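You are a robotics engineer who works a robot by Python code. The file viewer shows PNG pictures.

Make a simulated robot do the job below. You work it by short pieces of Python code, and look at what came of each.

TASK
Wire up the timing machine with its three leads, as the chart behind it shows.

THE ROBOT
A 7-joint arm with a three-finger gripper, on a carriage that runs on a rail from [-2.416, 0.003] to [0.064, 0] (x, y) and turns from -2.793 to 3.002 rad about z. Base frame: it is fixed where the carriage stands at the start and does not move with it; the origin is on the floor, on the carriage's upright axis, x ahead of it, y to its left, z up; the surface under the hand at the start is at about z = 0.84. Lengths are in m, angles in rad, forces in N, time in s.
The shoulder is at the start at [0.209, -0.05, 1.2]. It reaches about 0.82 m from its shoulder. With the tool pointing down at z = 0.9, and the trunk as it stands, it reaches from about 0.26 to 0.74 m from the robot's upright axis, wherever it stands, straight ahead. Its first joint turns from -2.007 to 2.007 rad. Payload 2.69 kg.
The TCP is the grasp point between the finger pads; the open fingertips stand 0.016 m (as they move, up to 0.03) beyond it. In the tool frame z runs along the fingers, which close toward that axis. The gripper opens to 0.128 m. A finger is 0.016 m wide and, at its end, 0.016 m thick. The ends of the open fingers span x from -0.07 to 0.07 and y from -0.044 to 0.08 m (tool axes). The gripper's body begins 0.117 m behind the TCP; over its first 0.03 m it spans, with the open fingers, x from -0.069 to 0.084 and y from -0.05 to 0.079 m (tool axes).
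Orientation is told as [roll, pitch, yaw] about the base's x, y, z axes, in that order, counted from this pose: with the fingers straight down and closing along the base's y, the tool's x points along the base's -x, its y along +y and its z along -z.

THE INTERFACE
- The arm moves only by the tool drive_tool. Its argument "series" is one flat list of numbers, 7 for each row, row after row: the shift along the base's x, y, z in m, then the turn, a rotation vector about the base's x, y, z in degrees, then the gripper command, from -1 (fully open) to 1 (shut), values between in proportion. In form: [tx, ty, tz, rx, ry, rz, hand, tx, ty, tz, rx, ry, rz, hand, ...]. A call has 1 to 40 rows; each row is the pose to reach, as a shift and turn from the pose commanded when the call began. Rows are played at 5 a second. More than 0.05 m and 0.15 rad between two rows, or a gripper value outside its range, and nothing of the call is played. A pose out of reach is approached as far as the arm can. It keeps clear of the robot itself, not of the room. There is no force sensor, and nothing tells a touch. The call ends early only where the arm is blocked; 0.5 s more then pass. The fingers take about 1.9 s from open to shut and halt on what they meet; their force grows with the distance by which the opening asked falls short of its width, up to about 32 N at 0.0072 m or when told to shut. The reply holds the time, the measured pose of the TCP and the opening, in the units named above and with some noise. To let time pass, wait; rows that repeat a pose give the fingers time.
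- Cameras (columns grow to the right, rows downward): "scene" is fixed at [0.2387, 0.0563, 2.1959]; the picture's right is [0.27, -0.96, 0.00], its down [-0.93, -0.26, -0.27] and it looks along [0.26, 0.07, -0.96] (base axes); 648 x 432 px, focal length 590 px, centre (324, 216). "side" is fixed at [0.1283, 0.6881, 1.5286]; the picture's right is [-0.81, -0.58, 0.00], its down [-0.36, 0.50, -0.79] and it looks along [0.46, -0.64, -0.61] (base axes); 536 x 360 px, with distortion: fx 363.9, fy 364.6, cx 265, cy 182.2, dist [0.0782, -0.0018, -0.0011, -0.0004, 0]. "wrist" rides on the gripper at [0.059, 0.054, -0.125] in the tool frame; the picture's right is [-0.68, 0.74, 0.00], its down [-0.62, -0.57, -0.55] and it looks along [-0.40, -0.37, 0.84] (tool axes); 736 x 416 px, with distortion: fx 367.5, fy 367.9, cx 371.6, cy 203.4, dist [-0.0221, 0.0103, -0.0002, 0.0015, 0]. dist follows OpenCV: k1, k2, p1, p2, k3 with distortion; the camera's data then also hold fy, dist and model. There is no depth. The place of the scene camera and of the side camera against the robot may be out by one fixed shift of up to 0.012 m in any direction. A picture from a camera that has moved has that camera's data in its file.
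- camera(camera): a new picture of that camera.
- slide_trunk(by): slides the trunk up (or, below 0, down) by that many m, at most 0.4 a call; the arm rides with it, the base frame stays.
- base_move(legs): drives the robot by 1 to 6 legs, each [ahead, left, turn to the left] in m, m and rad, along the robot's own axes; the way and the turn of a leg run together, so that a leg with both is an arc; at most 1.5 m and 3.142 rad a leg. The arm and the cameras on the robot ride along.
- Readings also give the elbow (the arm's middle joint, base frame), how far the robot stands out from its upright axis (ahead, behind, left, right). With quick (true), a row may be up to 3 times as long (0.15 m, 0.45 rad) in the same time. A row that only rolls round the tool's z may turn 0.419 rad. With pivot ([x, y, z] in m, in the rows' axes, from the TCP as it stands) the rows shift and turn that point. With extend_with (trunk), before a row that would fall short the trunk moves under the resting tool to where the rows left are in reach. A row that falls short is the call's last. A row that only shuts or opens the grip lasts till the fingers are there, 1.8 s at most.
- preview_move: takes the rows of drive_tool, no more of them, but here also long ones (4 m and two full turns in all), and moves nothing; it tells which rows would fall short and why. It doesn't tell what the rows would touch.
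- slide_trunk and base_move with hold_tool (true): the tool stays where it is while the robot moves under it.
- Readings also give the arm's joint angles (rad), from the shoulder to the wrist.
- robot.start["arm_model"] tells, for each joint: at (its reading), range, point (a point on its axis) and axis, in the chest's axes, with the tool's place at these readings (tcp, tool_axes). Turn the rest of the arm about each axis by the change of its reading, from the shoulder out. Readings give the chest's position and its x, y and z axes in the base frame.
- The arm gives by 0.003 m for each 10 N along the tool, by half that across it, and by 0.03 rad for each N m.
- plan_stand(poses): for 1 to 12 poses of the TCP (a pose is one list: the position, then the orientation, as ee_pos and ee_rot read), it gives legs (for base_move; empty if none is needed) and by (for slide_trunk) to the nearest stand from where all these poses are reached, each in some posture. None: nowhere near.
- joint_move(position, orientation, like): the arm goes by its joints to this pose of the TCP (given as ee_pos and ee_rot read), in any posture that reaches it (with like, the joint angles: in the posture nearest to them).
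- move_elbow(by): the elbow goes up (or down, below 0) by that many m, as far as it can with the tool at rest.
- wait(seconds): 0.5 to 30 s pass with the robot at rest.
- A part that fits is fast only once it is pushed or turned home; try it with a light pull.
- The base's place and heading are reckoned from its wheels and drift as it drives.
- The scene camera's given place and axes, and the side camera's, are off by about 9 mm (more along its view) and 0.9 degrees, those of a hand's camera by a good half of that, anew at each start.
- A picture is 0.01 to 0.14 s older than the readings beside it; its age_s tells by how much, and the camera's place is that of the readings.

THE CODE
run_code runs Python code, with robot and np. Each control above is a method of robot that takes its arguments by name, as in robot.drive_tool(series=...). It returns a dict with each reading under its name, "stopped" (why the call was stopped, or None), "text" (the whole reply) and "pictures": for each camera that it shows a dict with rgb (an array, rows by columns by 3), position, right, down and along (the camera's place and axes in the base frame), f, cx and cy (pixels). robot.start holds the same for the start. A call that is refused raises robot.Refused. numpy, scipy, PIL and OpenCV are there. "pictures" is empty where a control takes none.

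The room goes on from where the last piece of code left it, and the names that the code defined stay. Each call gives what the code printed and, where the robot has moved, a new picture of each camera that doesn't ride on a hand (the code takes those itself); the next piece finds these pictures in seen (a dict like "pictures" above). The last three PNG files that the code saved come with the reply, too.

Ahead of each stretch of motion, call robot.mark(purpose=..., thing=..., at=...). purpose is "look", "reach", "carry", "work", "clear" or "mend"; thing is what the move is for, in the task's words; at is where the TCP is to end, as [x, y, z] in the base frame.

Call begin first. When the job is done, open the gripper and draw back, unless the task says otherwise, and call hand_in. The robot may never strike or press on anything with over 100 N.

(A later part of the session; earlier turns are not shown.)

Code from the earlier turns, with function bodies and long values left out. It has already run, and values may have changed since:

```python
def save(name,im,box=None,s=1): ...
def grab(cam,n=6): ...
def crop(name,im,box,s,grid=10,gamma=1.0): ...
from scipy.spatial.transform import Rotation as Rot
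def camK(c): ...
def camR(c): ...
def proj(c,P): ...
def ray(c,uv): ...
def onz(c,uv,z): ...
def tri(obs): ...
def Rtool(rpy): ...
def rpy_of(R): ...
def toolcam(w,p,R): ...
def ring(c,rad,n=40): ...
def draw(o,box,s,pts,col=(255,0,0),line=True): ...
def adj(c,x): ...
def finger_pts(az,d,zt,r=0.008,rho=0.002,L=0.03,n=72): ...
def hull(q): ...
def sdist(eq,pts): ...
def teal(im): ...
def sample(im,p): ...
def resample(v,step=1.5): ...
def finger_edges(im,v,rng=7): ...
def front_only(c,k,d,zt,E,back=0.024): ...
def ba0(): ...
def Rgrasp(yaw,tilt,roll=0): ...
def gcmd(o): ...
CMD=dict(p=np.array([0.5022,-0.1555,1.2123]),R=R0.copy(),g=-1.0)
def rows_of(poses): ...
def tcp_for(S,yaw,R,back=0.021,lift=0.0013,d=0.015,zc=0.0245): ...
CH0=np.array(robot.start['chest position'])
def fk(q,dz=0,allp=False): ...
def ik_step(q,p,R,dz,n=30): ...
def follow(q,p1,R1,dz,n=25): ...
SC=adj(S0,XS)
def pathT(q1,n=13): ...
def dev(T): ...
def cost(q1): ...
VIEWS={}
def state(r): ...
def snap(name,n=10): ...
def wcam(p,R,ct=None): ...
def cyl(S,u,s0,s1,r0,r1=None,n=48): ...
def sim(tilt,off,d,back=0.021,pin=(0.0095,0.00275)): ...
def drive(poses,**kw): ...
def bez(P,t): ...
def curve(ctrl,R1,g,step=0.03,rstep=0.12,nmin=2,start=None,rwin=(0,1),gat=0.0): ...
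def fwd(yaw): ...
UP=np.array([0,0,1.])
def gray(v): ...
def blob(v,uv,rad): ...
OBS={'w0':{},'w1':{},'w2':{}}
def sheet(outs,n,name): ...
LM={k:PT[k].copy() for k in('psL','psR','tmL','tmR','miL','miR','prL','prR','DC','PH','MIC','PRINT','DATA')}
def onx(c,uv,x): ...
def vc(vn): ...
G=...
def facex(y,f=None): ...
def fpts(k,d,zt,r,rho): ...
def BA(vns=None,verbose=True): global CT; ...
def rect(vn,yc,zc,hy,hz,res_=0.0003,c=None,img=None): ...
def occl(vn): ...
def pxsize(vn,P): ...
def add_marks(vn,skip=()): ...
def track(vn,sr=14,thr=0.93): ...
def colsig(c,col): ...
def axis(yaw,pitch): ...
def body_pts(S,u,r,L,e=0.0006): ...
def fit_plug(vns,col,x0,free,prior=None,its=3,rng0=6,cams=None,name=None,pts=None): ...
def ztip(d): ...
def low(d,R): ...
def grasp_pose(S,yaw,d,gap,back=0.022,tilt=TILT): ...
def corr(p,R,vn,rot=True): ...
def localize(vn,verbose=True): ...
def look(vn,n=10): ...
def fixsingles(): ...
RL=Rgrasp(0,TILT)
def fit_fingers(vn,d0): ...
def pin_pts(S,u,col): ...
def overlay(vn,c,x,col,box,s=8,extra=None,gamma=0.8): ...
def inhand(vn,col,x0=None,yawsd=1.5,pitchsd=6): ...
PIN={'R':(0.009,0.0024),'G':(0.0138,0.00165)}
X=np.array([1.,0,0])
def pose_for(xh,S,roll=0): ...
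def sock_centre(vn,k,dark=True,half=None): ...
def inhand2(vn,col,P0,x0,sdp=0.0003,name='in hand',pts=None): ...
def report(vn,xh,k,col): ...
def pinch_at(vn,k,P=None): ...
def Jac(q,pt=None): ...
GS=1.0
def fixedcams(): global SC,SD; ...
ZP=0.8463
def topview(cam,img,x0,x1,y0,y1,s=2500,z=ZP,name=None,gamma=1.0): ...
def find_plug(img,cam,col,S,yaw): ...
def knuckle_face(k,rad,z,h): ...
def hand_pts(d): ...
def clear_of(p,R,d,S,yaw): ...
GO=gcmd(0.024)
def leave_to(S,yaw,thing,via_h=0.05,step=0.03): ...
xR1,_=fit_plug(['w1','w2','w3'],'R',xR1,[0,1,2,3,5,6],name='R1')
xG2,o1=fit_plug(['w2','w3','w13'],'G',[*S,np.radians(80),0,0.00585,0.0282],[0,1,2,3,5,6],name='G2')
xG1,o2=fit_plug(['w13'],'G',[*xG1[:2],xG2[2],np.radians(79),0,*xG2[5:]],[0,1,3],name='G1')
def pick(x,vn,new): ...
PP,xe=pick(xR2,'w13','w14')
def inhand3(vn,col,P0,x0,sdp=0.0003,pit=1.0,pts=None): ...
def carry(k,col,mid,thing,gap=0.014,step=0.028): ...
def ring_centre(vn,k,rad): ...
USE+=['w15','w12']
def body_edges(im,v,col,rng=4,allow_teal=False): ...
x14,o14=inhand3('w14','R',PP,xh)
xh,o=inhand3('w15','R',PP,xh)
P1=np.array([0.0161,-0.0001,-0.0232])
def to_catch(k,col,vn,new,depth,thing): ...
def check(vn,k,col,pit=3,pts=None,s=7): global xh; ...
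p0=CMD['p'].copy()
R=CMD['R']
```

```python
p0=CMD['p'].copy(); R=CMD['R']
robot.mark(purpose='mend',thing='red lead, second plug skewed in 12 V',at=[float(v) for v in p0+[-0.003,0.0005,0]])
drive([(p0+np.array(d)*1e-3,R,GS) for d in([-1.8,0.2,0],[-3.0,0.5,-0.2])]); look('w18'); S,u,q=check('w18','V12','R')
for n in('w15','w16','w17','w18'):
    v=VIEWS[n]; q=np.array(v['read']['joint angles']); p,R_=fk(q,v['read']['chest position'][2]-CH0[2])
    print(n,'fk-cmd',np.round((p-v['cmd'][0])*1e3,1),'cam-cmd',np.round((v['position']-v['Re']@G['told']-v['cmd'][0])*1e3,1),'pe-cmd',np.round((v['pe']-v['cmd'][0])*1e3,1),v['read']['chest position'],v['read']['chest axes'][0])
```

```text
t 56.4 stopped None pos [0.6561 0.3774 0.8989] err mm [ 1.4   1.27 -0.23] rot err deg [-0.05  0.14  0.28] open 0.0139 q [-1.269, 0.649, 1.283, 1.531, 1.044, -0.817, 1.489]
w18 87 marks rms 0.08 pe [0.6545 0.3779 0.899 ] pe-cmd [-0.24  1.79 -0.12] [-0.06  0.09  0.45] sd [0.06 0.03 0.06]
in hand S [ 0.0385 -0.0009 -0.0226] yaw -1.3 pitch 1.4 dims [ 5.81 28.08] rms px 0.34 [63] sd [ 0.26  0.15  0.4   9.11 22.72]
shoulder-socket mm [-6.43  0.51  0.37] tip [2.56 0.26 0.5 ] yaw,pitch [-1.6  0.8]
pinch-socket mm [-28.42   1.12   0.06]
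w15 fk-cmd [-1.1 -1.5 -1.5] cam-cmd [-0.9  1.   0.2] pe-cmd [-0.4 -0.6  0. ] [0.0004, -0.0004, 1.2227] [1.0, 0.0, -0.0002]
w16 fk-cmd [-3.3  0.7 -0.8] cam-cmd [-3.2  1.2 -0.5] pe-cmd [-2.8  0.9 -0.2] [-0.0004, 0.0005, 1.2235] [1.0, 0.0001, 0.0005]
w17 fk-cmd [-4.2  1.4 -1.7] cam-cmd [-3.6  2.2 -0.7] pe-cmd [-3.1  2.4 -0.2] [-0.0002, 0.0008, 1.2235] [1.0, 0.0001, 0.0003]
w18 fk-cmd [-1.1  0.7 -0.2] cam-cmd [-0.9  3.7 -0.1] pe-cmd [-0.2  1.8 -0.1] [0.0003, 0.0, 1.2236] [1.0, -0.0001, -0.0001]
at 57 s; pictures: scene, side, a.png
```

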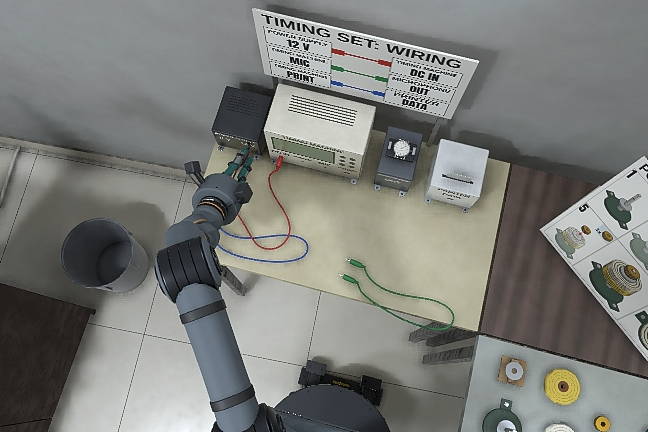

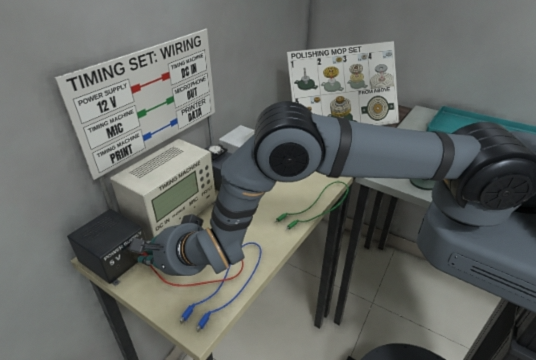

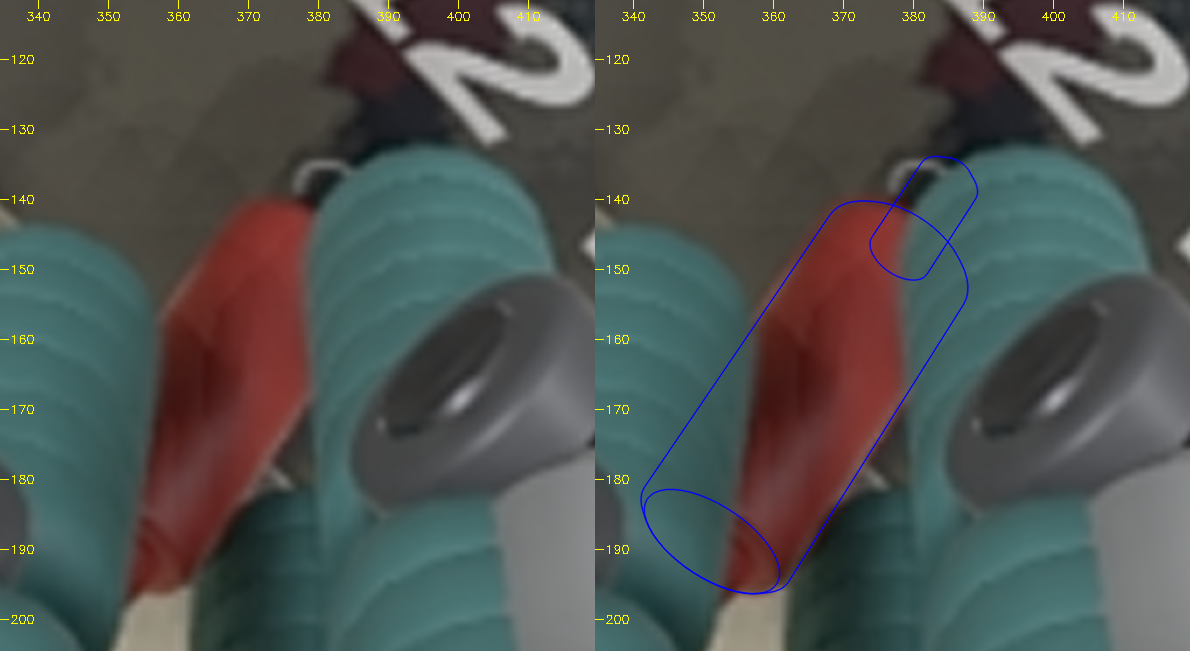

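```python
def press(k,vn,new,over=0.0062,off=np.array([-0.0002,0.0002,0.0001]),thing=''):
    "straighten the held plug on the socket's axis and push it home"
    p,R=pose_for(xh,LM[k]); v=VIEWS[vn]; p0=CMD['p'].copy(); R0_=CMD['R']
    Rc=Rot.from_rotvec(Rot.from_matrix(R@v['Re'].T).as_rotvec()*[0,1,1]).as_matrix()@R0_
    end=p-off+np.array([over,-0.08*over,0]); d=end-p0; print('press',np.round(d*1e3,1),np.round(np.degrees(Rot.from_matrix(Rc@R0_.T).as_rotvec()),2))
    assert abs(d[1])<0.003 and abs(d[2])<0.003 and d[0]<0.02
    robot.mark(purpose='work',thing=thing,at=[float(a) for a in p])
    n=max(3,int(np.ceil(d[0]/0.0025))); lat=(p-off-p0)*[0,1,1]
    rows=[(p0+lat+(d-lat)*t,Rc,GS) for t in np.linspace(0.08,1,n+1)]
    drive(rows); return look(new)
press('V12','w18','w19',thing='red lead, second plug into 12 V'); S,u,q=check('w19','V12','R')
```

```text
press [12.9 -0.5 -0.1] [0.   0.81 1.58]
t 58.7 stopped None pos [0.6622 0.3759 0.8986] err mm [-5.4   0.23 -0.47] rot err deg [-0.11  0.36 -0.04] open 0.0136 q [-1.239, 0.637, 1.278, 1.518, 1.009, -0.768, 1.457]
w19 81 marks rms 0.13 pe [0.6616 0.3769 0.8992] pe-cmd [-5.95  1.22  0.15] [-0.11  0.43  0.04] sd [0.05 0.03 0.06]
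in hand S [ 0.0384 -0.0008 -0.0219] yaw -1.2 pitch 2.9 dims [ 5.81 28.08] rms px 0.34 [54] sd [ 0.26  0.2   0.58 11.02 29.66]
shoulder-socket mm [0.26 0.32 0.59] tip [9.26 0.26 0.76] yaw,pitch [-0.3  1.1]
pinch-socket mm [-21.74   0.44   0.15]
at 59 s; pictures: scene, side, a.png
```

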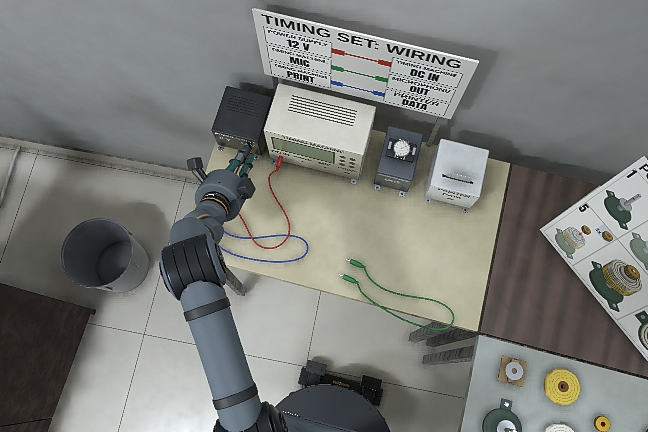

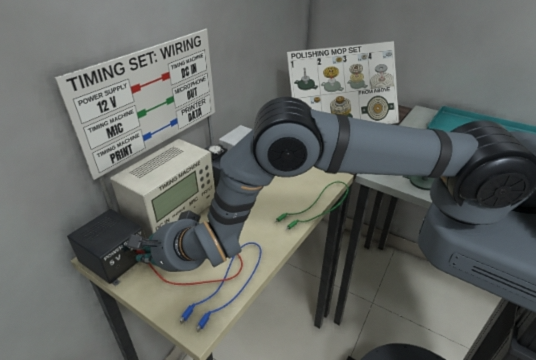

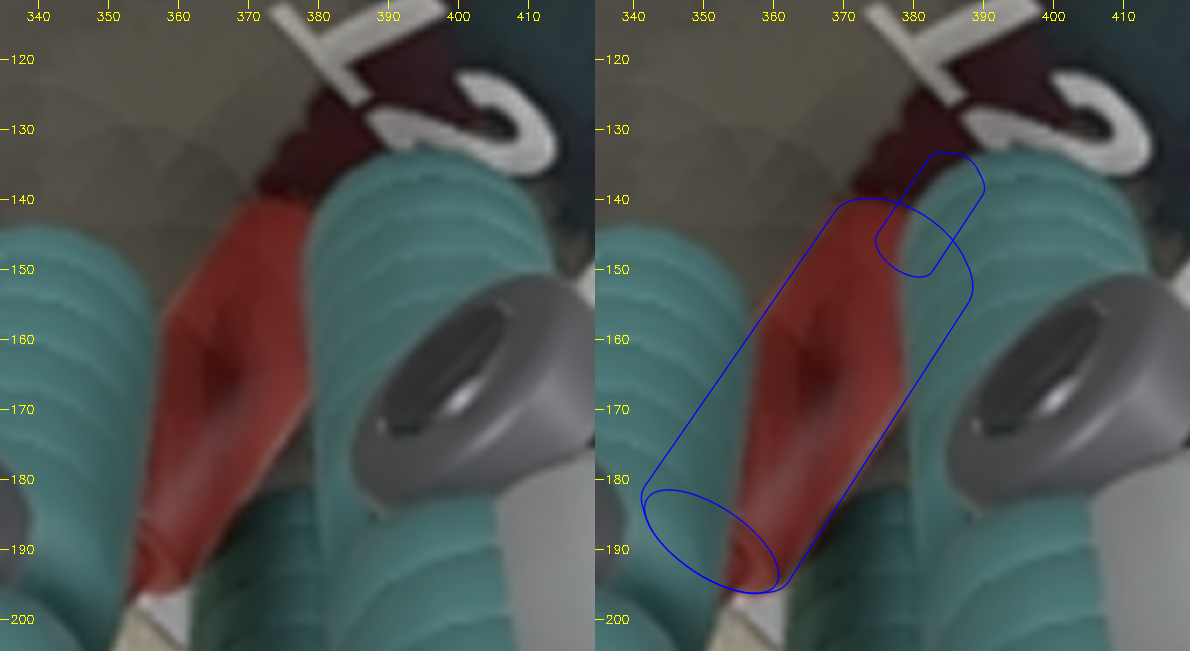

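```python
p0=CMD['p'].copy(); R=CMD['R']
drive([(p0+np.array(d)*1e-3,R,GS) for d in([1.2,-0.2,0],[2.2,-0.4,0])]); look('w20'); S,u,q=check('w20','V12','R')
for n in('w19','w20'): pinch_at(n,'V12')
```

```text
t 61.7 stopped None pos [0.6623 0.3758 0.8987] err mm [-7.5   0.53 -0.37] rot err deg [-0.11  0.42  0.02] open 0.0136 q [-1.236, 0.635, 1.278, 1.515, 1.007, -0.763, 1.454]
w20 81 marks rms 0.11 pe [0.6617 0.3769 0.8993] pe-cmd [-8.09  1.59  0.22] [-0.12  0.54  0.09] sd [0.05 0.03 0.06]
in hand S [ 0.0384 -0.0008 -0.0218] yaw -1.1 pitch 3.0 dims [ 5.81 28.08] rms px 0.33 [55] sd [ 0.27  0.2   0.58 11.45 30.7 ]
shoulder-socket mm [0.26 0.31 0.61] tip [9.25 0.28 0.79] yaw,pitch [-0.2  1.2]
pinch-socket mm [-21.74   0.4    0.16]
pinch-socket mm [-21.72   0.69  -0.71]
pinch-socket mm [-21.7    0.66  -0.67]
at 62 s; pictures: scene, side, a.png
```

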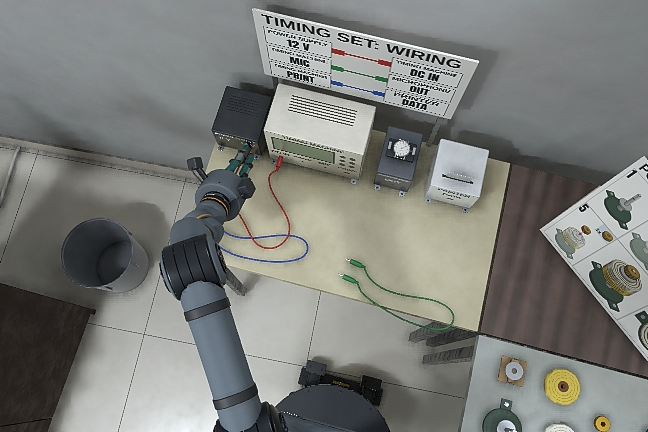

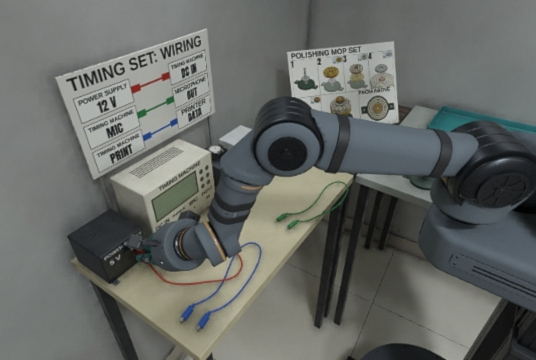

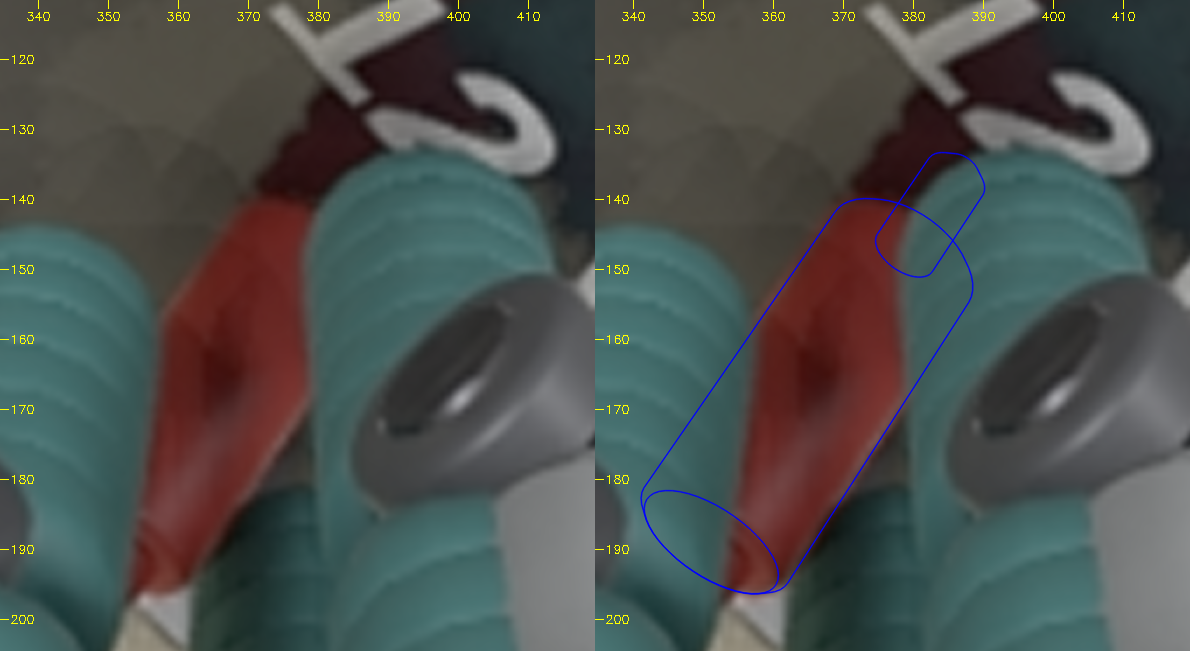

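```python
def tug(vn,new,thing):
    v=VIEWS[vn]; p0=CMD['p'].copy(); R=CMD['R']; e=v['pe']-p0; pn=p0+np.array([e[0]+0.0002,e[1]*0.7,e[2]*0.5])
    robot.mark(purpose='work',thing=thing,at=[float(a) for a in pn])
    drive([(p0+(pn-p0)*0.55,R,GS),(pn,R,GS),(pn-X*0.002,R,GS)]); return look(new)
tug('w20','w21','red lead, second plug: light pull'); S,u,q=check('w21','V12','R'); pinch_at('w21','V12')
Sn=grab('scene',6); topview(SC,Sn['rgb'],0.40,0.72,-0.25,0.48,2000,name='t.png')
SG1,yG1=find_plug(Sn['rgb'],SC,'G',xG1[:2],80); SG2,yG2=find_plug(Sn['rgb'],SC,'G',xG2[:2],80)
```

```text
t 63.0 stopped None pos [0.662  0.3758 0.8986] err mm [ 2.09 -0.58 -0.58] rot err deg [ 0.07 -0.04  0.07] open 0.0139 q [-1.248, 0.646, 1.276, 1.529, 0.997, -0.785, 1.484]
w21 81 marks rms 0.12 pe [0.6615 0.3768 0.8992] pe-cmd [1.54 0.38 0.02] [-0.02  0.01  0.06] sd [0.06 0.03 0.06]
in hand S [ 0.0384 -0.0008 -0.0222] yaw -1.1 pitch 2.0 dims [ 5.81 28.08] rms px 0.33 [55] sd [ 0.26  0.19  0.55 10.2  26.91]
shoulder-socket mm [0.24 0.28 0.48] tip [9.24 0.25 0.58] yaw,pitch [-0.2  0.7]
pinch-socket mm [-21.75   0.36   0.22]
pinch-socket mm [-21.74   0.6   -0.62]
G S [501.6  73.4] yaw 80.0 corr 0.98
G S [462.5  79.9] yaw 79.8 corr 0.98
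at 66 s; pictures: scene, side, a.png, t.png
```

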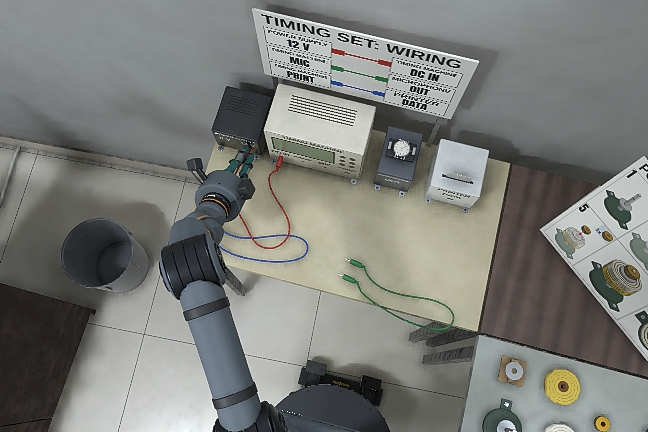

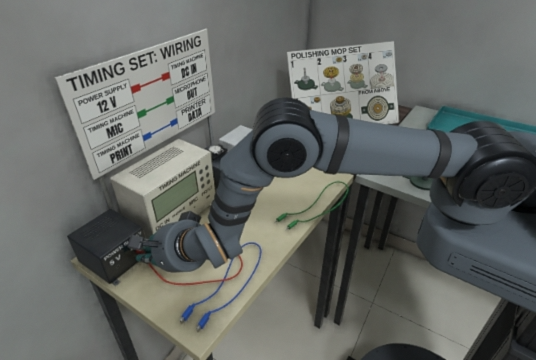

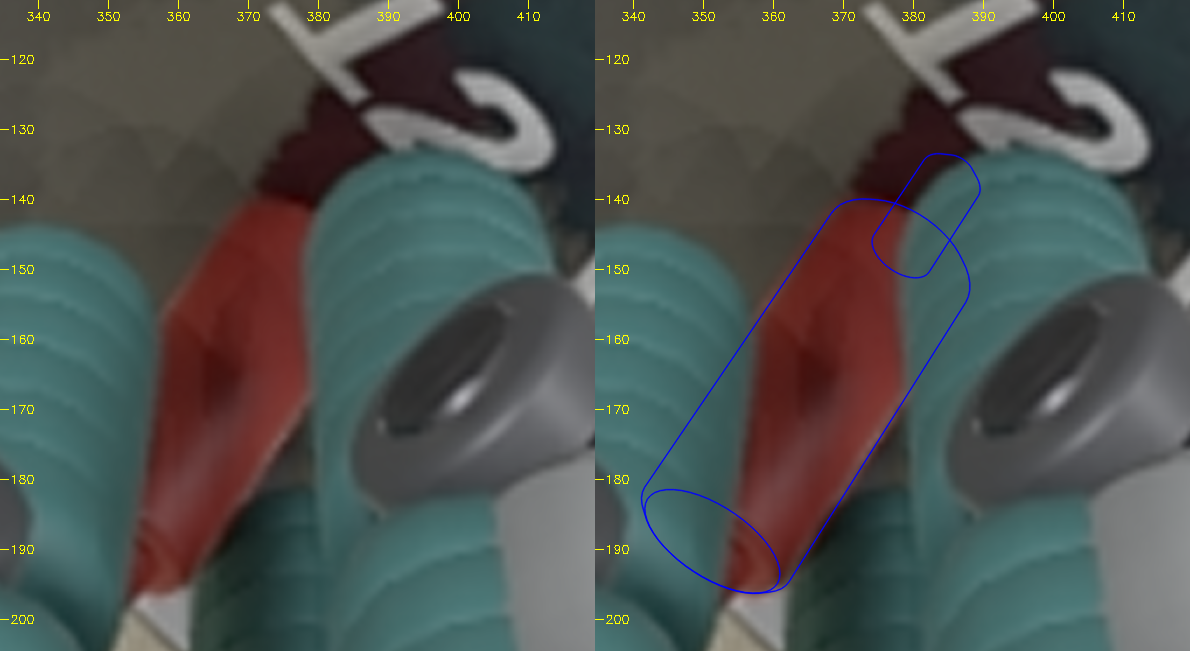

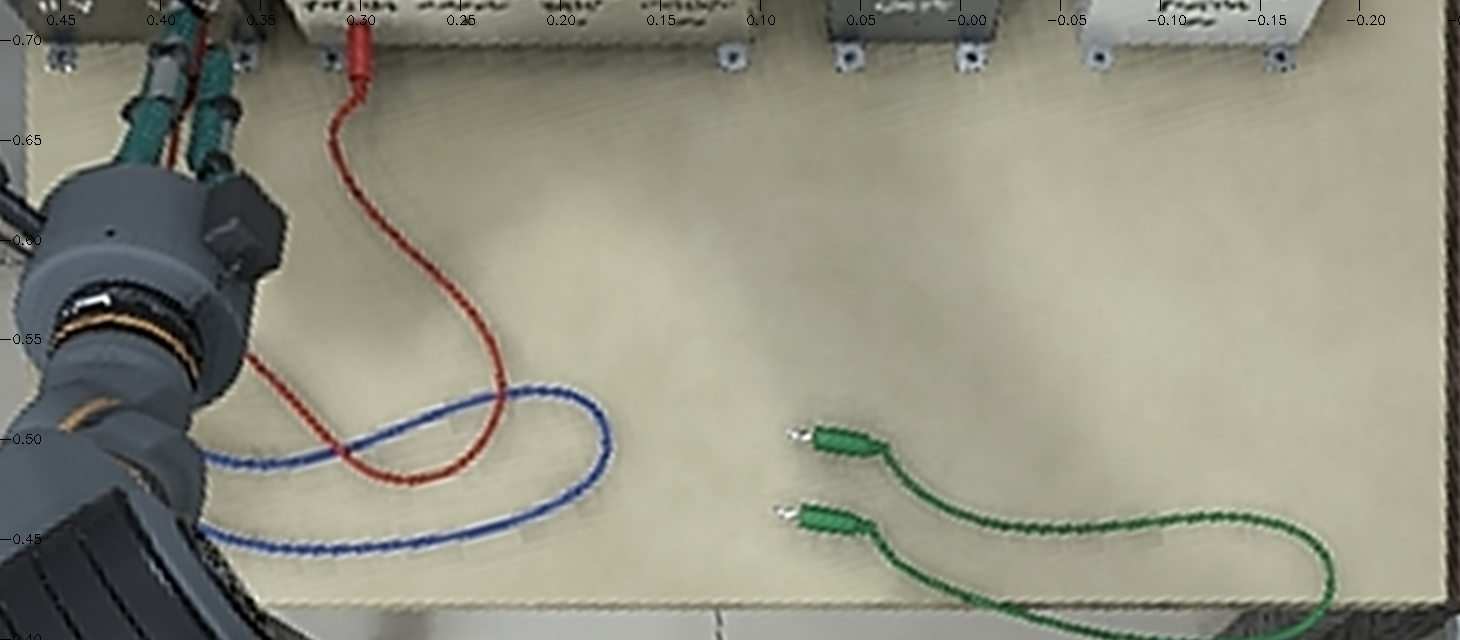

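```python
USE+=['w16','w21']; [track(v,sr=6) for v in('w16','w21')]; BA(USE,verbose=False); fixsingles(); fixedcams()
LM['V12']=onx(vc('w15'),OBS['w15']['V12'],facex(0.376)); print(LM['V12'],LM['DC'])
ps=[k for k in OBS['w21'] if k in OBS['w15'] and LM[k][1]>0.34]; tm=[k for k in OBS['w21'] if k in OBS['w15'] and 0.2<LM[k][1]<0.33]
for ks in(ps,tm): xs_=[tri([(vc(n),OBS[n][k]) for n in('w15','w21')])[0][0] for k in ks]; print(len(ks),np.median(xs_),np.std(xs_))
outs=[]
for n in('w15','w16','w21'):
    xs,o1=fit_plug([n],'R',[*LM['DC'],0,0,*xR1[5:]],[0,4],name=n+' seated DC'); outs+=o1; print('   depth mm',(xs[0]-LM['DC'][0])*1e3)
xs,o1=fit_plug(['w15','w16','w21'],'R',[*LM['DC'],0,0,*xR1[5:]],[0,1,2,3,4],prior=lambda y:np.r_[(y[1:3]-LM['DC'][1:])/0.0003,y[3:5]/0.06],name='seated DC'); print((xs[:3]-LM['DC'])*1e3)
for n,k in(('w12','DC'),('w21','V12')):
    box=(355,122,395,162); o=crop(None,VIEWS[n]['rgb'],box,15,gamma=0.6)
    for dx,col in((0,(0,0,255)),(0.001,(0,255,255))): draw(o,box,15,proj(vc(n),cyl(LM[k]+X*dx,X,-0.0003,0,0.0057)[:48]),col)
    outs.append(o)
sheet(outs[:1]+outs[2:],2,'a.png')
```

```text
cost 272/2300 cam in tool [ 0.0578  0.0546 -0.1272] [ 0.2663 -0.2991 -0.3202] face [0.6992 0.0003] foot 0.8418 rho 0.0034 r 0.0079 zt 0.0291 sd face,foot [0.0003 0.0004]
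[0.6992 0.3762 0.8756] [0.699  0.2955 0.8759]
19 0.6992726983498269 0.00015598990701973242
32 0.6991678416008089 0.000206305967722266
w15 seated DC S [0.6987 0.2955 0.8759] yaw 0.0 pitch -3.4 dims [ 5.81 28.08] rms px 0.24 [98] sd [0.1 3.2]
   depth mm -0.31336014117633315
w16 seated DC S [0.6985 0.2955 0.8759] yaw 0.0 pitch -5.5 dims [ 5.81 28.08] rms px 0.24 [52] sd [ 0.1  13.09]
   depth mm -0.5011048228820147
w21 seated DC S [0.6986 0.2955 0.8759] yaw 0.0 pitch -4.3 dims [ 5.81 28.08] rms px 0.21 [25] sd [ 0.18 45.84]
   depth mm -0.42707937383945627
seated DC S [0.6989 0.2953 0.8761] yaw 1.7 pitch -0.6 dims [ 5.81 28.08] rms px 0.11 [98, 53, 26] sd [ 0.25  0.24  0.24 26.09 25.23]
[-0.1248 -0.1988  0.1748]
at 66 s; pictures: a.png
```

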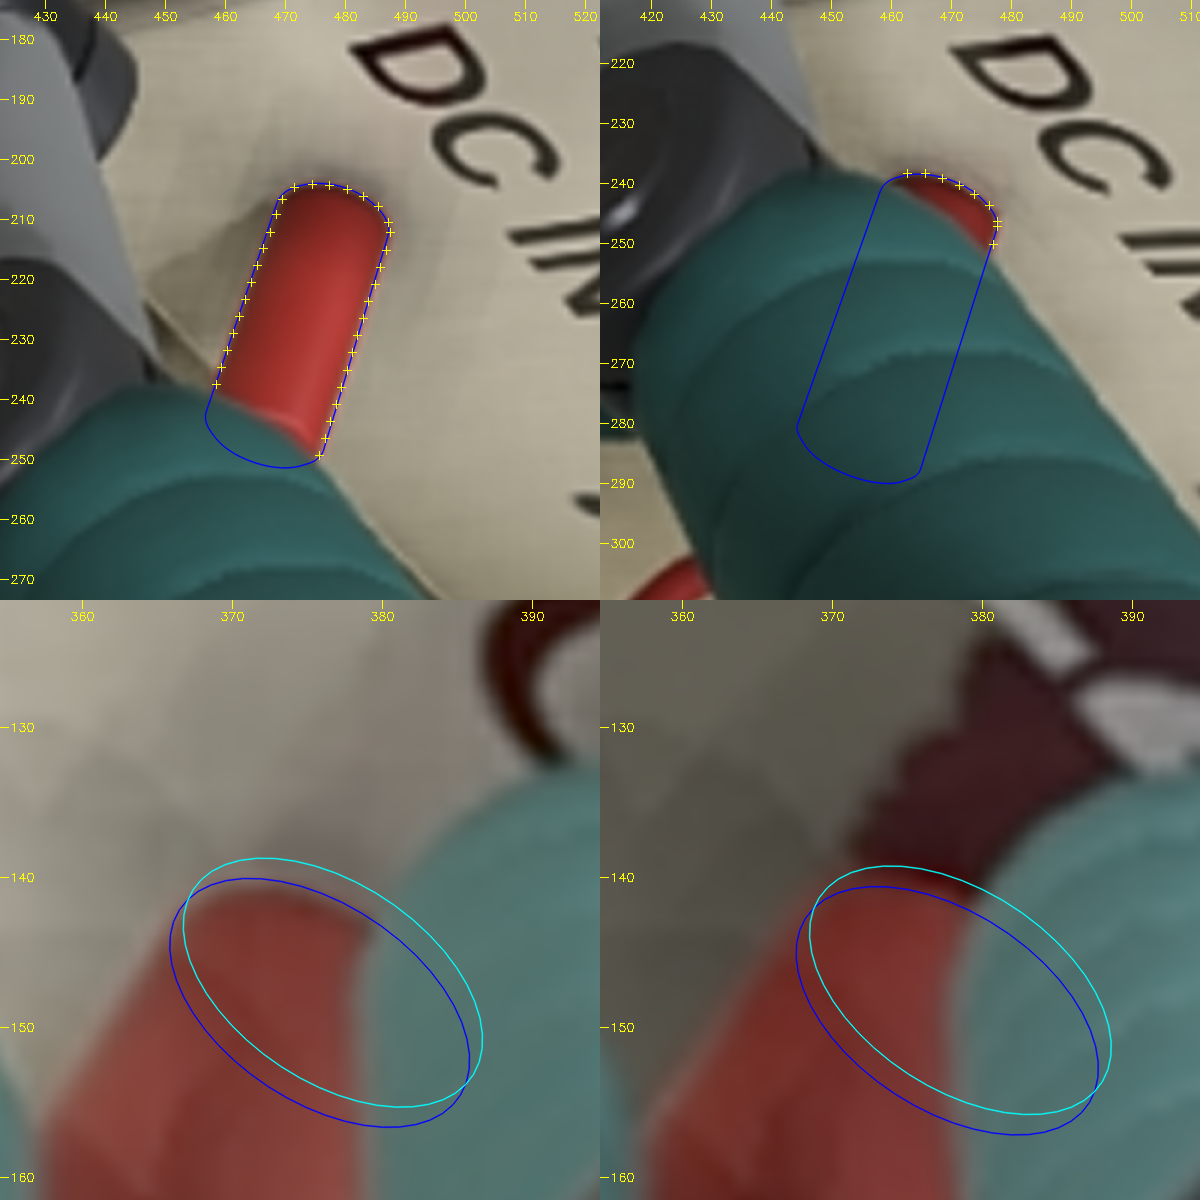

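```python
def leave_to(S,yaw,thing,via_h=0.05,step=0.032):
    "open at the socket and flow on to the stop above the next plug"
    p0=CMD['p']+X*0.0016; R0_=CMD['R']; pg,Rg=grasp_pose(S,yaw,0.02,0.0018); pl=pg-0.018*fwd(yaw)+0.028*UP
    rows=curve([p0+[-0.045,0,0.045],(p0+pl)/2+[-0.02,0,via_h+0.015],pl-0.02*fwd(yaw)+0.04*UP,pl],Rg,GO,step=step,rwin=(0.15,0.92),start=(p0,R0_,GO))
    t=robot.preview_move(series=rows_of([(p0,R0_,GO)]+rows))['text']; print(len(rows),t); assert t.startswith('every')
    robot.mark(purpose='clear',thing='plug in its socket',at=[float(v) for v in p0])
    drive([(p0,R0_,GO),(p0,R0_,GO)])
    robot.mark(purpose='reach',thing=thing,at=[float(v) for v in pg])
    return drive(rows)
leave_to(np.array([0.5016,0.0743,ZP]),80.1,'green lead, first plug'); w=look('w22')
xG1,o=fit_plug(['w22'],'G',[0.5016,0.0743,ZP,np.radians(80),0,*xG2[5:]],[0,1,3],name='G1')
xG2n,o2=fit_plug(['w22'],'G',[*xG2[:2],ZP,*xG2[3:]],[0,1,3],name='G2')
p,R=grasp_pose(xG1[:3],np.degrees(xG1[3]),0.02,0.0); print('clear of G2',clear_of(p,R,0.02,xG2n[:3],np.degrees(xG2n[3])))
crop('w.png',w['rgb'],(0,0,736,416),2,grid=50)
```

```text
19 every row is in reach
t 68.3 stopped None pos [0.6606 0.3759 0.8997] err mm [-0.91 -0.48  0.52] rot err deg [-0.11 -0.04  0.02] open 0.0236 q [-1.25, 0.646, 1.279, 1.527, 1.002, -0.789, 1.482]
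t 72.6 stopped None pos [0.4909 0.0198 0.8991] err mm [-1.1   0.52 -1.03] rot err deg [ 0.28 -0.11 -0.01] open 0.0236 q [-0.012, 0.742, 1.197, 1.946, -1.819, -1.133, 1.876]
w22 104 marks rms 0.07 pe [0.4916 0.0197 0.8999] pe-cmd [-0.43  0.45 -0.27] [ 0.32 -0.14  0.05] sd [0.15 0.08 0.21]
G1 S [0.5017 0.0743 0.8463] yaw 80.2 pitch 0.0 dims [ 5.85 28.15] rms px 0.11 [73] sd [0.07 0.09 5.22]
G2 S [0.4625 0.0808 0.8463] yaw 80.1 pitch 0.0 dims [ 5.85 28.15] rms px 0.14 [120] sd [0.05 0.08 3.29]
clear of G2 0.008547927023238719
at 73 s; pictures: scene, side, w.png
```

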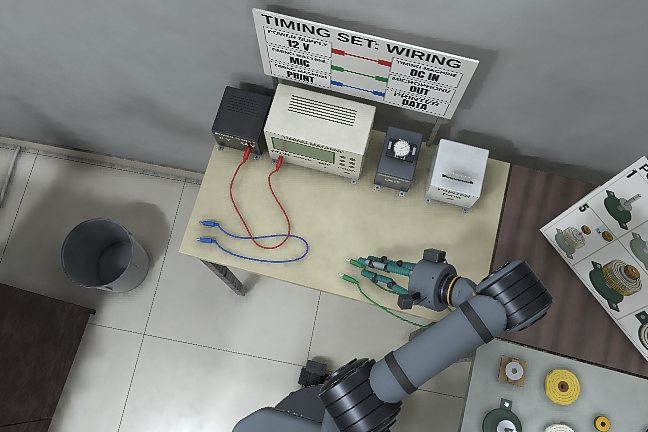

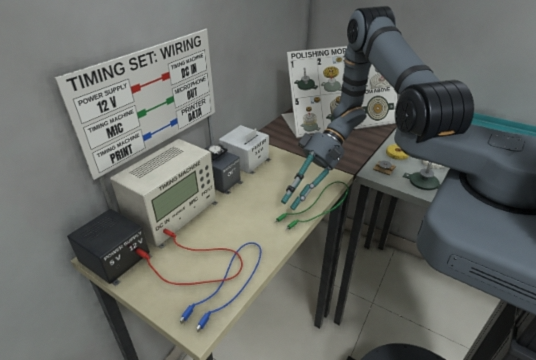

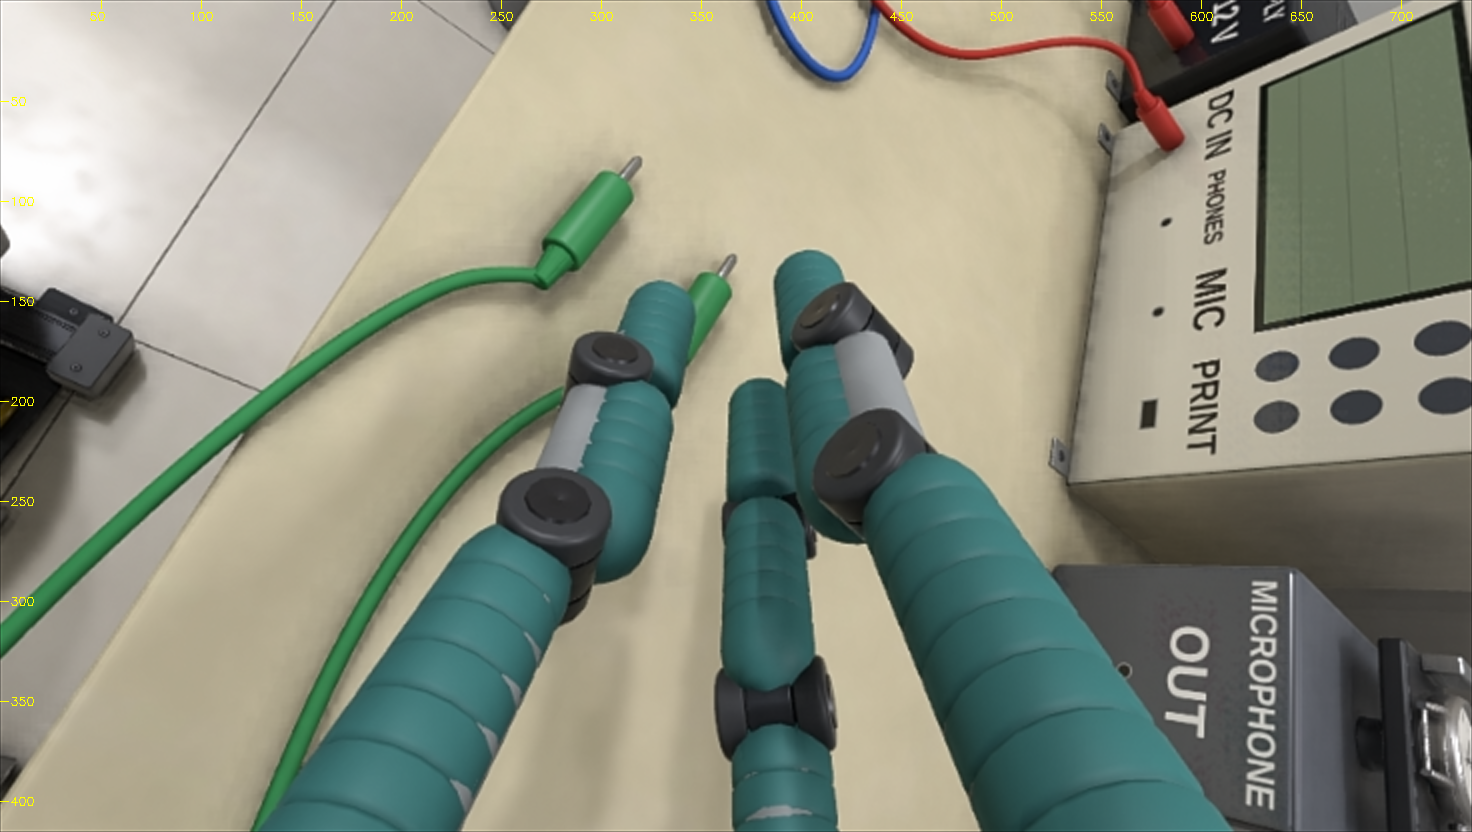

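```python
PP,xe=pick(xG1,'w22','w23')
xh,o=inhand3('w23','G',PP,xe)
box=(330,112,410,208); sheet([crop(None,VIEWS['w23']['rgb'],box,7,gamma=0.8),overlay('w23',wcam(np.zeros(3),RL),xh,'G',box,7)],2,'a.png')
```

```text
t 79.3 stopped None pos [0.4953 0.037  0.8701] err mm [-0.39  0.47  0.92] rot err deg [-0.29  0.02  0.16] open 0.0139 q [-0.047, 0.731, 1.286, 1.901, -1.763, -1.086, 1.813]
w23 81 marks rms 0.07 pe [0.4954 0.0366 0.8694] pe-cmd [-0.26  0.02  0.24] [-0.29 -0.05  0.11] sd [0.19 0.09 0.25]
expected in hand [ 0.0385  0.0002 -0.0227] [-0.0599  0.6071]
in hand S [ 0.0388 -0.0002 -0.0229] yaw -0.9 pitch 0.3 dims [ 5.85 28.15] rms px 0.25 [47] sd [ 0.3   0.18  0.43  9.32 17.31]
at 80 s; pictures: scene, side, a.png
```

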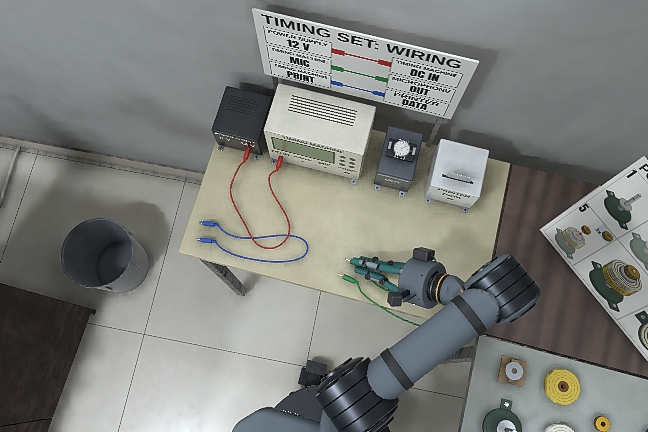

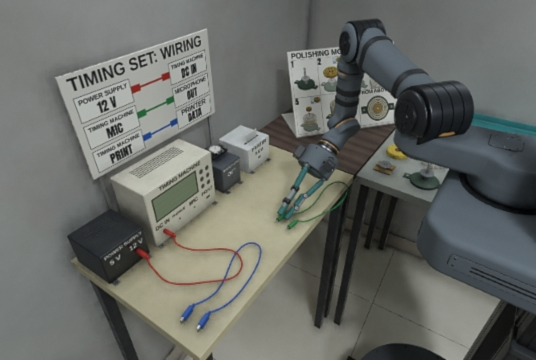

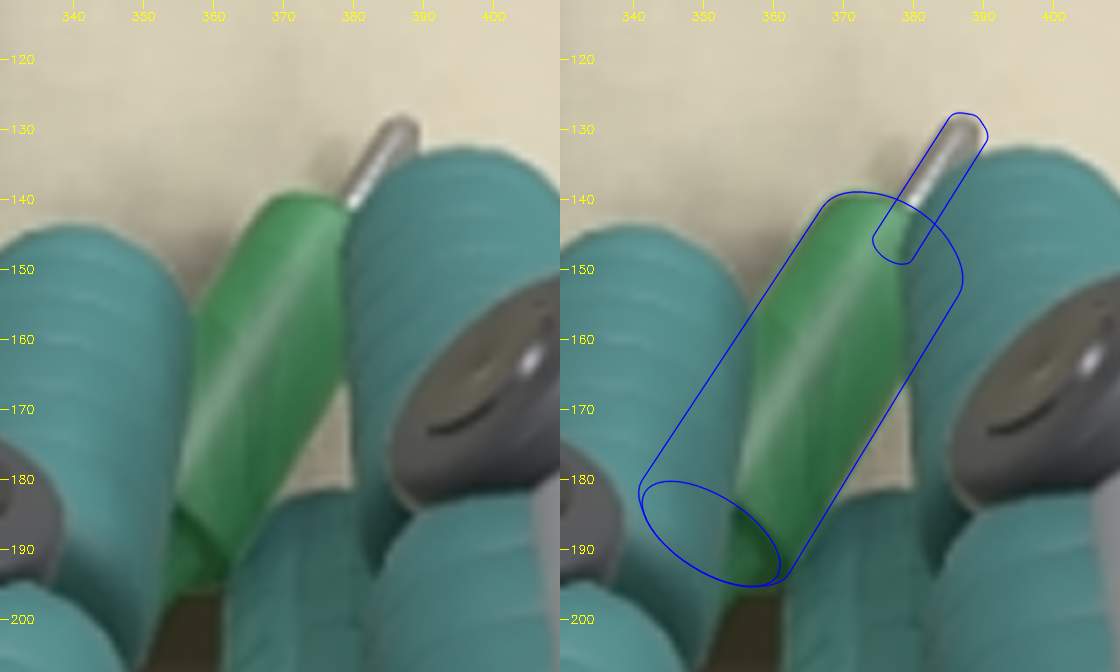

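```python
def carry(k,col,ctrl,thing,gap=0.005,step=0.026,rwin=(0.1,0.9),roll=0):
    p,R=pose_for(xh,LM[k]-X*(PIN[col][0]+gap),roll); p=p-[0,0.0002,0.0003]; p0=CMD['p']; pa=p-X*0.016
    rows=curve([np.array(c) for c in ctrl]+[pa+[-0.035,0,0.004],pa],R,GS,step=step,rstep=0.12,rwin=rwin)
    rows+=[(pa+X*0.007,R,GS),(pa+X*0.0125,R,GS),(p,R,GS)]
    t=robot.preview_move(series=rows_of(rows))['text']; print(len(rows),t); assert t.startswith('every')
    robot.mark(purpose='carry',thing=thing,at=[float(v) for v in pose_for(xh,LM[k],roll)[0]])
    drive(rows)
carry('OUT','G',[CMD['p']+[0.01,0,0.04],[0.58,0.03,0.915]],'green lead, first plug to microphone OUT',rwin=(0.15,1.0))
w=look('w24'); S,u,q=check('w24','OUT','G',pit=1.5); crop('w.png',w['rgb'],(0,0,736,416),2,grid=50,gamma=0.8)
```

```text
20 every row is in reach
t 86.2 stopped None pos [0.6425 0.0249 0.8988] err mm [0.9  0.6  0.01] rot err deg [ 0.11  0.2  -0.01] open 0.0139 q [-0.857, 1.232, 1.18, 2.15, 0.023, -1.33, 1.868]
w24 24 marks rms 0.08 pe [0.6416 0.0247 0.899 ] pe-cmd [-0.04  0.35  0.17] [0.1  0.14 0.05] sd [0.15 0.06 0.14]
in hand S [ 0.0386  0.0001 -0.0226] yaw 0.3 pitch 1.1 dims [ 5.85 28.15] rms px 0.23 [51] sd [ 0.22  0.14  0.39  7.63 19.24]
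shoulder-socket mm [-19.1    0.57   0.05] tip [-5.3   0.86  0.19] yaw,pitch [1.2 0.6]
pinch-socket mm [-41.09   0.12  -0.18]
at 87 s; pictures: scene, side, a.png, w.png
```

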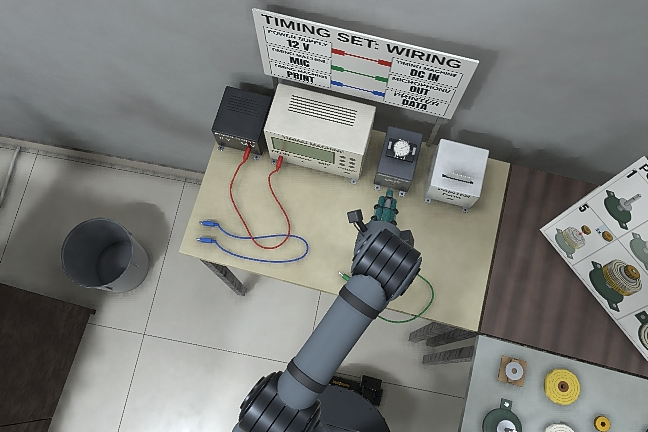

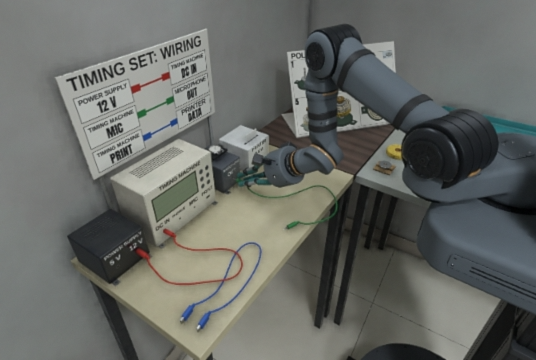

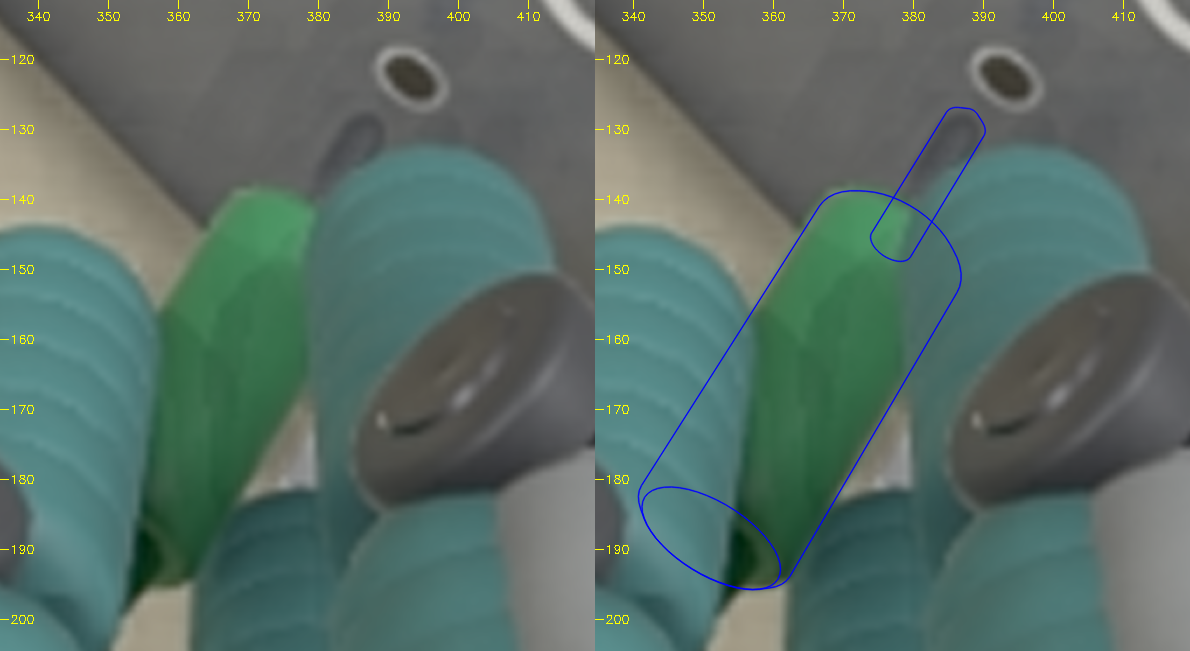

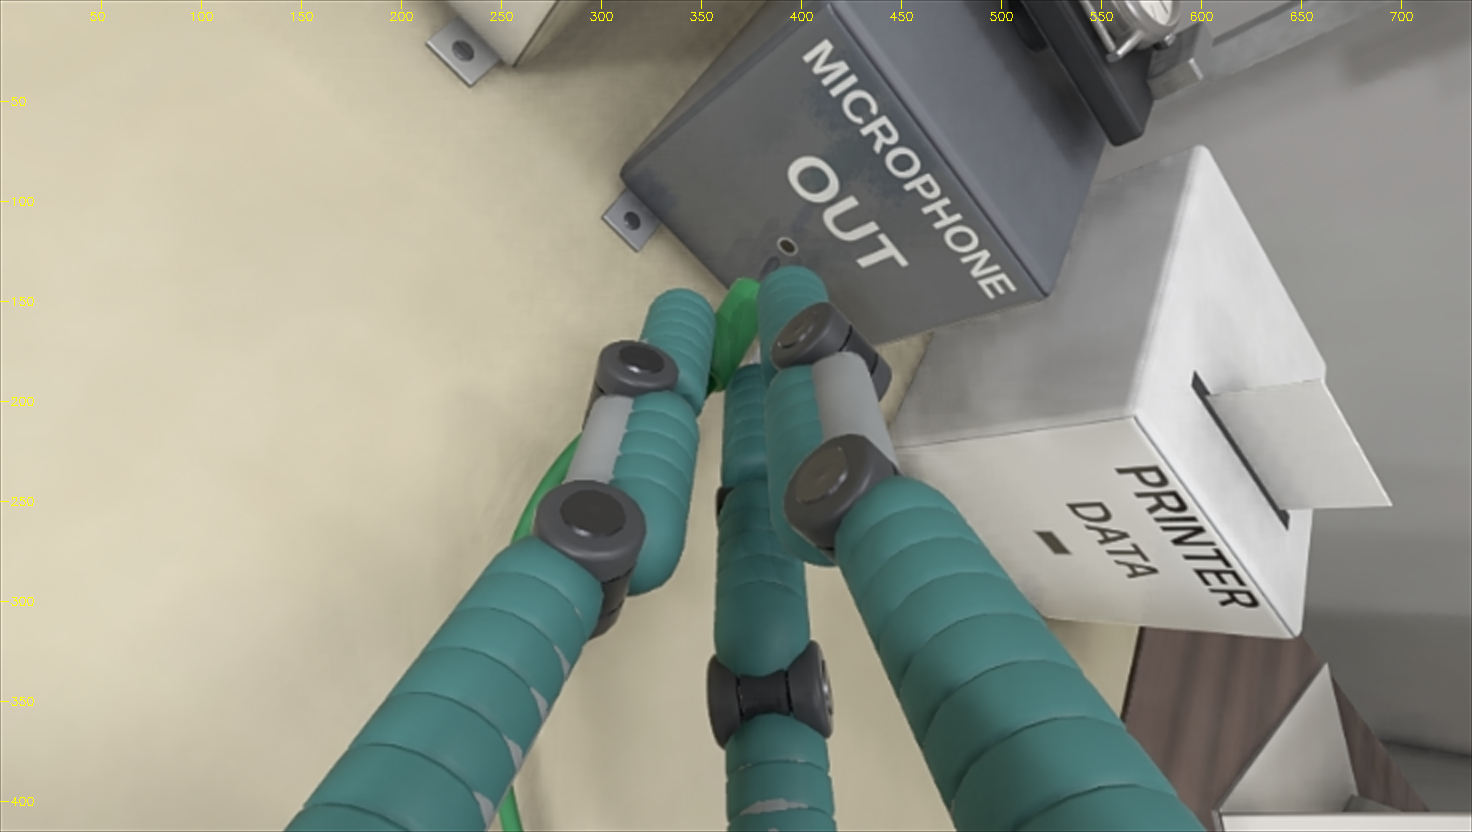

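```python
ring_centre('w24','OUT',0.0027); sock_centre('w24','DATA'); sock_centre('w1','DATA')
OBS['w24']['miL']=(315.6,109.6); OBS['w24']['tmR']=(231,25.2)
print(add_marks('w24')); USE+=['w22','w24']; [track(v,sr=6) for v in('w0','w1','w13','w22','w24')]
BA(USE,verbose=False); fixsingles(); fixedcams(); localize('w24'); localize('w23')
for k in('MIC','PRINT','OUT','DATA'): print(k,LM[k])
print(onx(vc('w24'),OBS['w24']['OUT'],facex(0.025)))
x23,_=inhand3('w23','G',PP,xh); xh,_=inhand3('w24','G',PP,xh); report('w24',xh,'OUT','G')
box=(368,112,404,148); outs=[]
for n,x_ in(('w23',x23),('w24',xh)):
    o=crop(None,VIEWS[n]['rgb'],box,18,gamma=0.8); c=wcam(np.zeros(3),RL); u=axis(x_[3],x_[4]); draw(o,box,18,proj(c,[x_[:3]+u*0.004,x_[:3]+u*0.0138]),(255,0,0)); draw(o,box,18,proj(c,[x_[:3]+u*0.0122]),(255,0,0),False); outs.append(o)
sheet(outs,2,'a.png')
```

```text
OUT w24 y 0.0247 z 0.8759 ring dia 5.38
DATA w24 y -0.1155 z 0.8759 area dia mm 10.18 wh [13.6   5.99]
DATA w1 y -0.1153 z 0.8759 area dia mm 10.05 wh [13.42  5.9 ]
24
cost 294/2617 cam in tool [ 0.0577  0.0546 -0.1274] [ 0.2969 -0.3094 -0.3225] face [0.6991 0.0001] foot 0.8418 rho 0.0036 r 0.0079 zt 0.0291 sd face,foot [0.0003 0.0004]
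w24 52 marks rms 0.04 pe [0.6416 0.0246 0.8988] pe-cmd [-0.02  0.33  0.06] [0.11 0.17 0.06] sd [0.08 0.04 0.08]
w23 81 marks rms 0.07 pe [0.4954 0.0366 0.8693] pe-cmd [-0.29  0.05  0.15] [-0.28 -0.04  0.1 ] sd [0.19 0.09 0.25]
MIC [0.699  0.1876 0.8759]
PRINT [0.6989 0.1337 0.876 ]
OUT [0.6991 0.0248 0.8759]
DATA [ 0.6991 -0.1155  0.8757]
[0.6991 0.0247 0.8758]
in hand S [ 0.0388 -0.0003 -0.0229] yaw -0.8 pitch 0.3 dims [ 5.85 28.15] rms px 0.25 [48] sd [ 0.29  0.17  0.41  9.12 16.96]
in hand S [ 0.0386  0.0001 -0.0227] yaw 0.3 pitch 0.7 dims [ 5.85 28.15] rms px 0.23 [51] sd [ 0.21  0.13  0.34  7.3  16.18]
shoulder-socket mm [-19.07   0.62  -0.08] tip [-5.27  0.92 -0.03] yaw,pitch [1.2 0.2]
at 87 s; pictures: a.png
```

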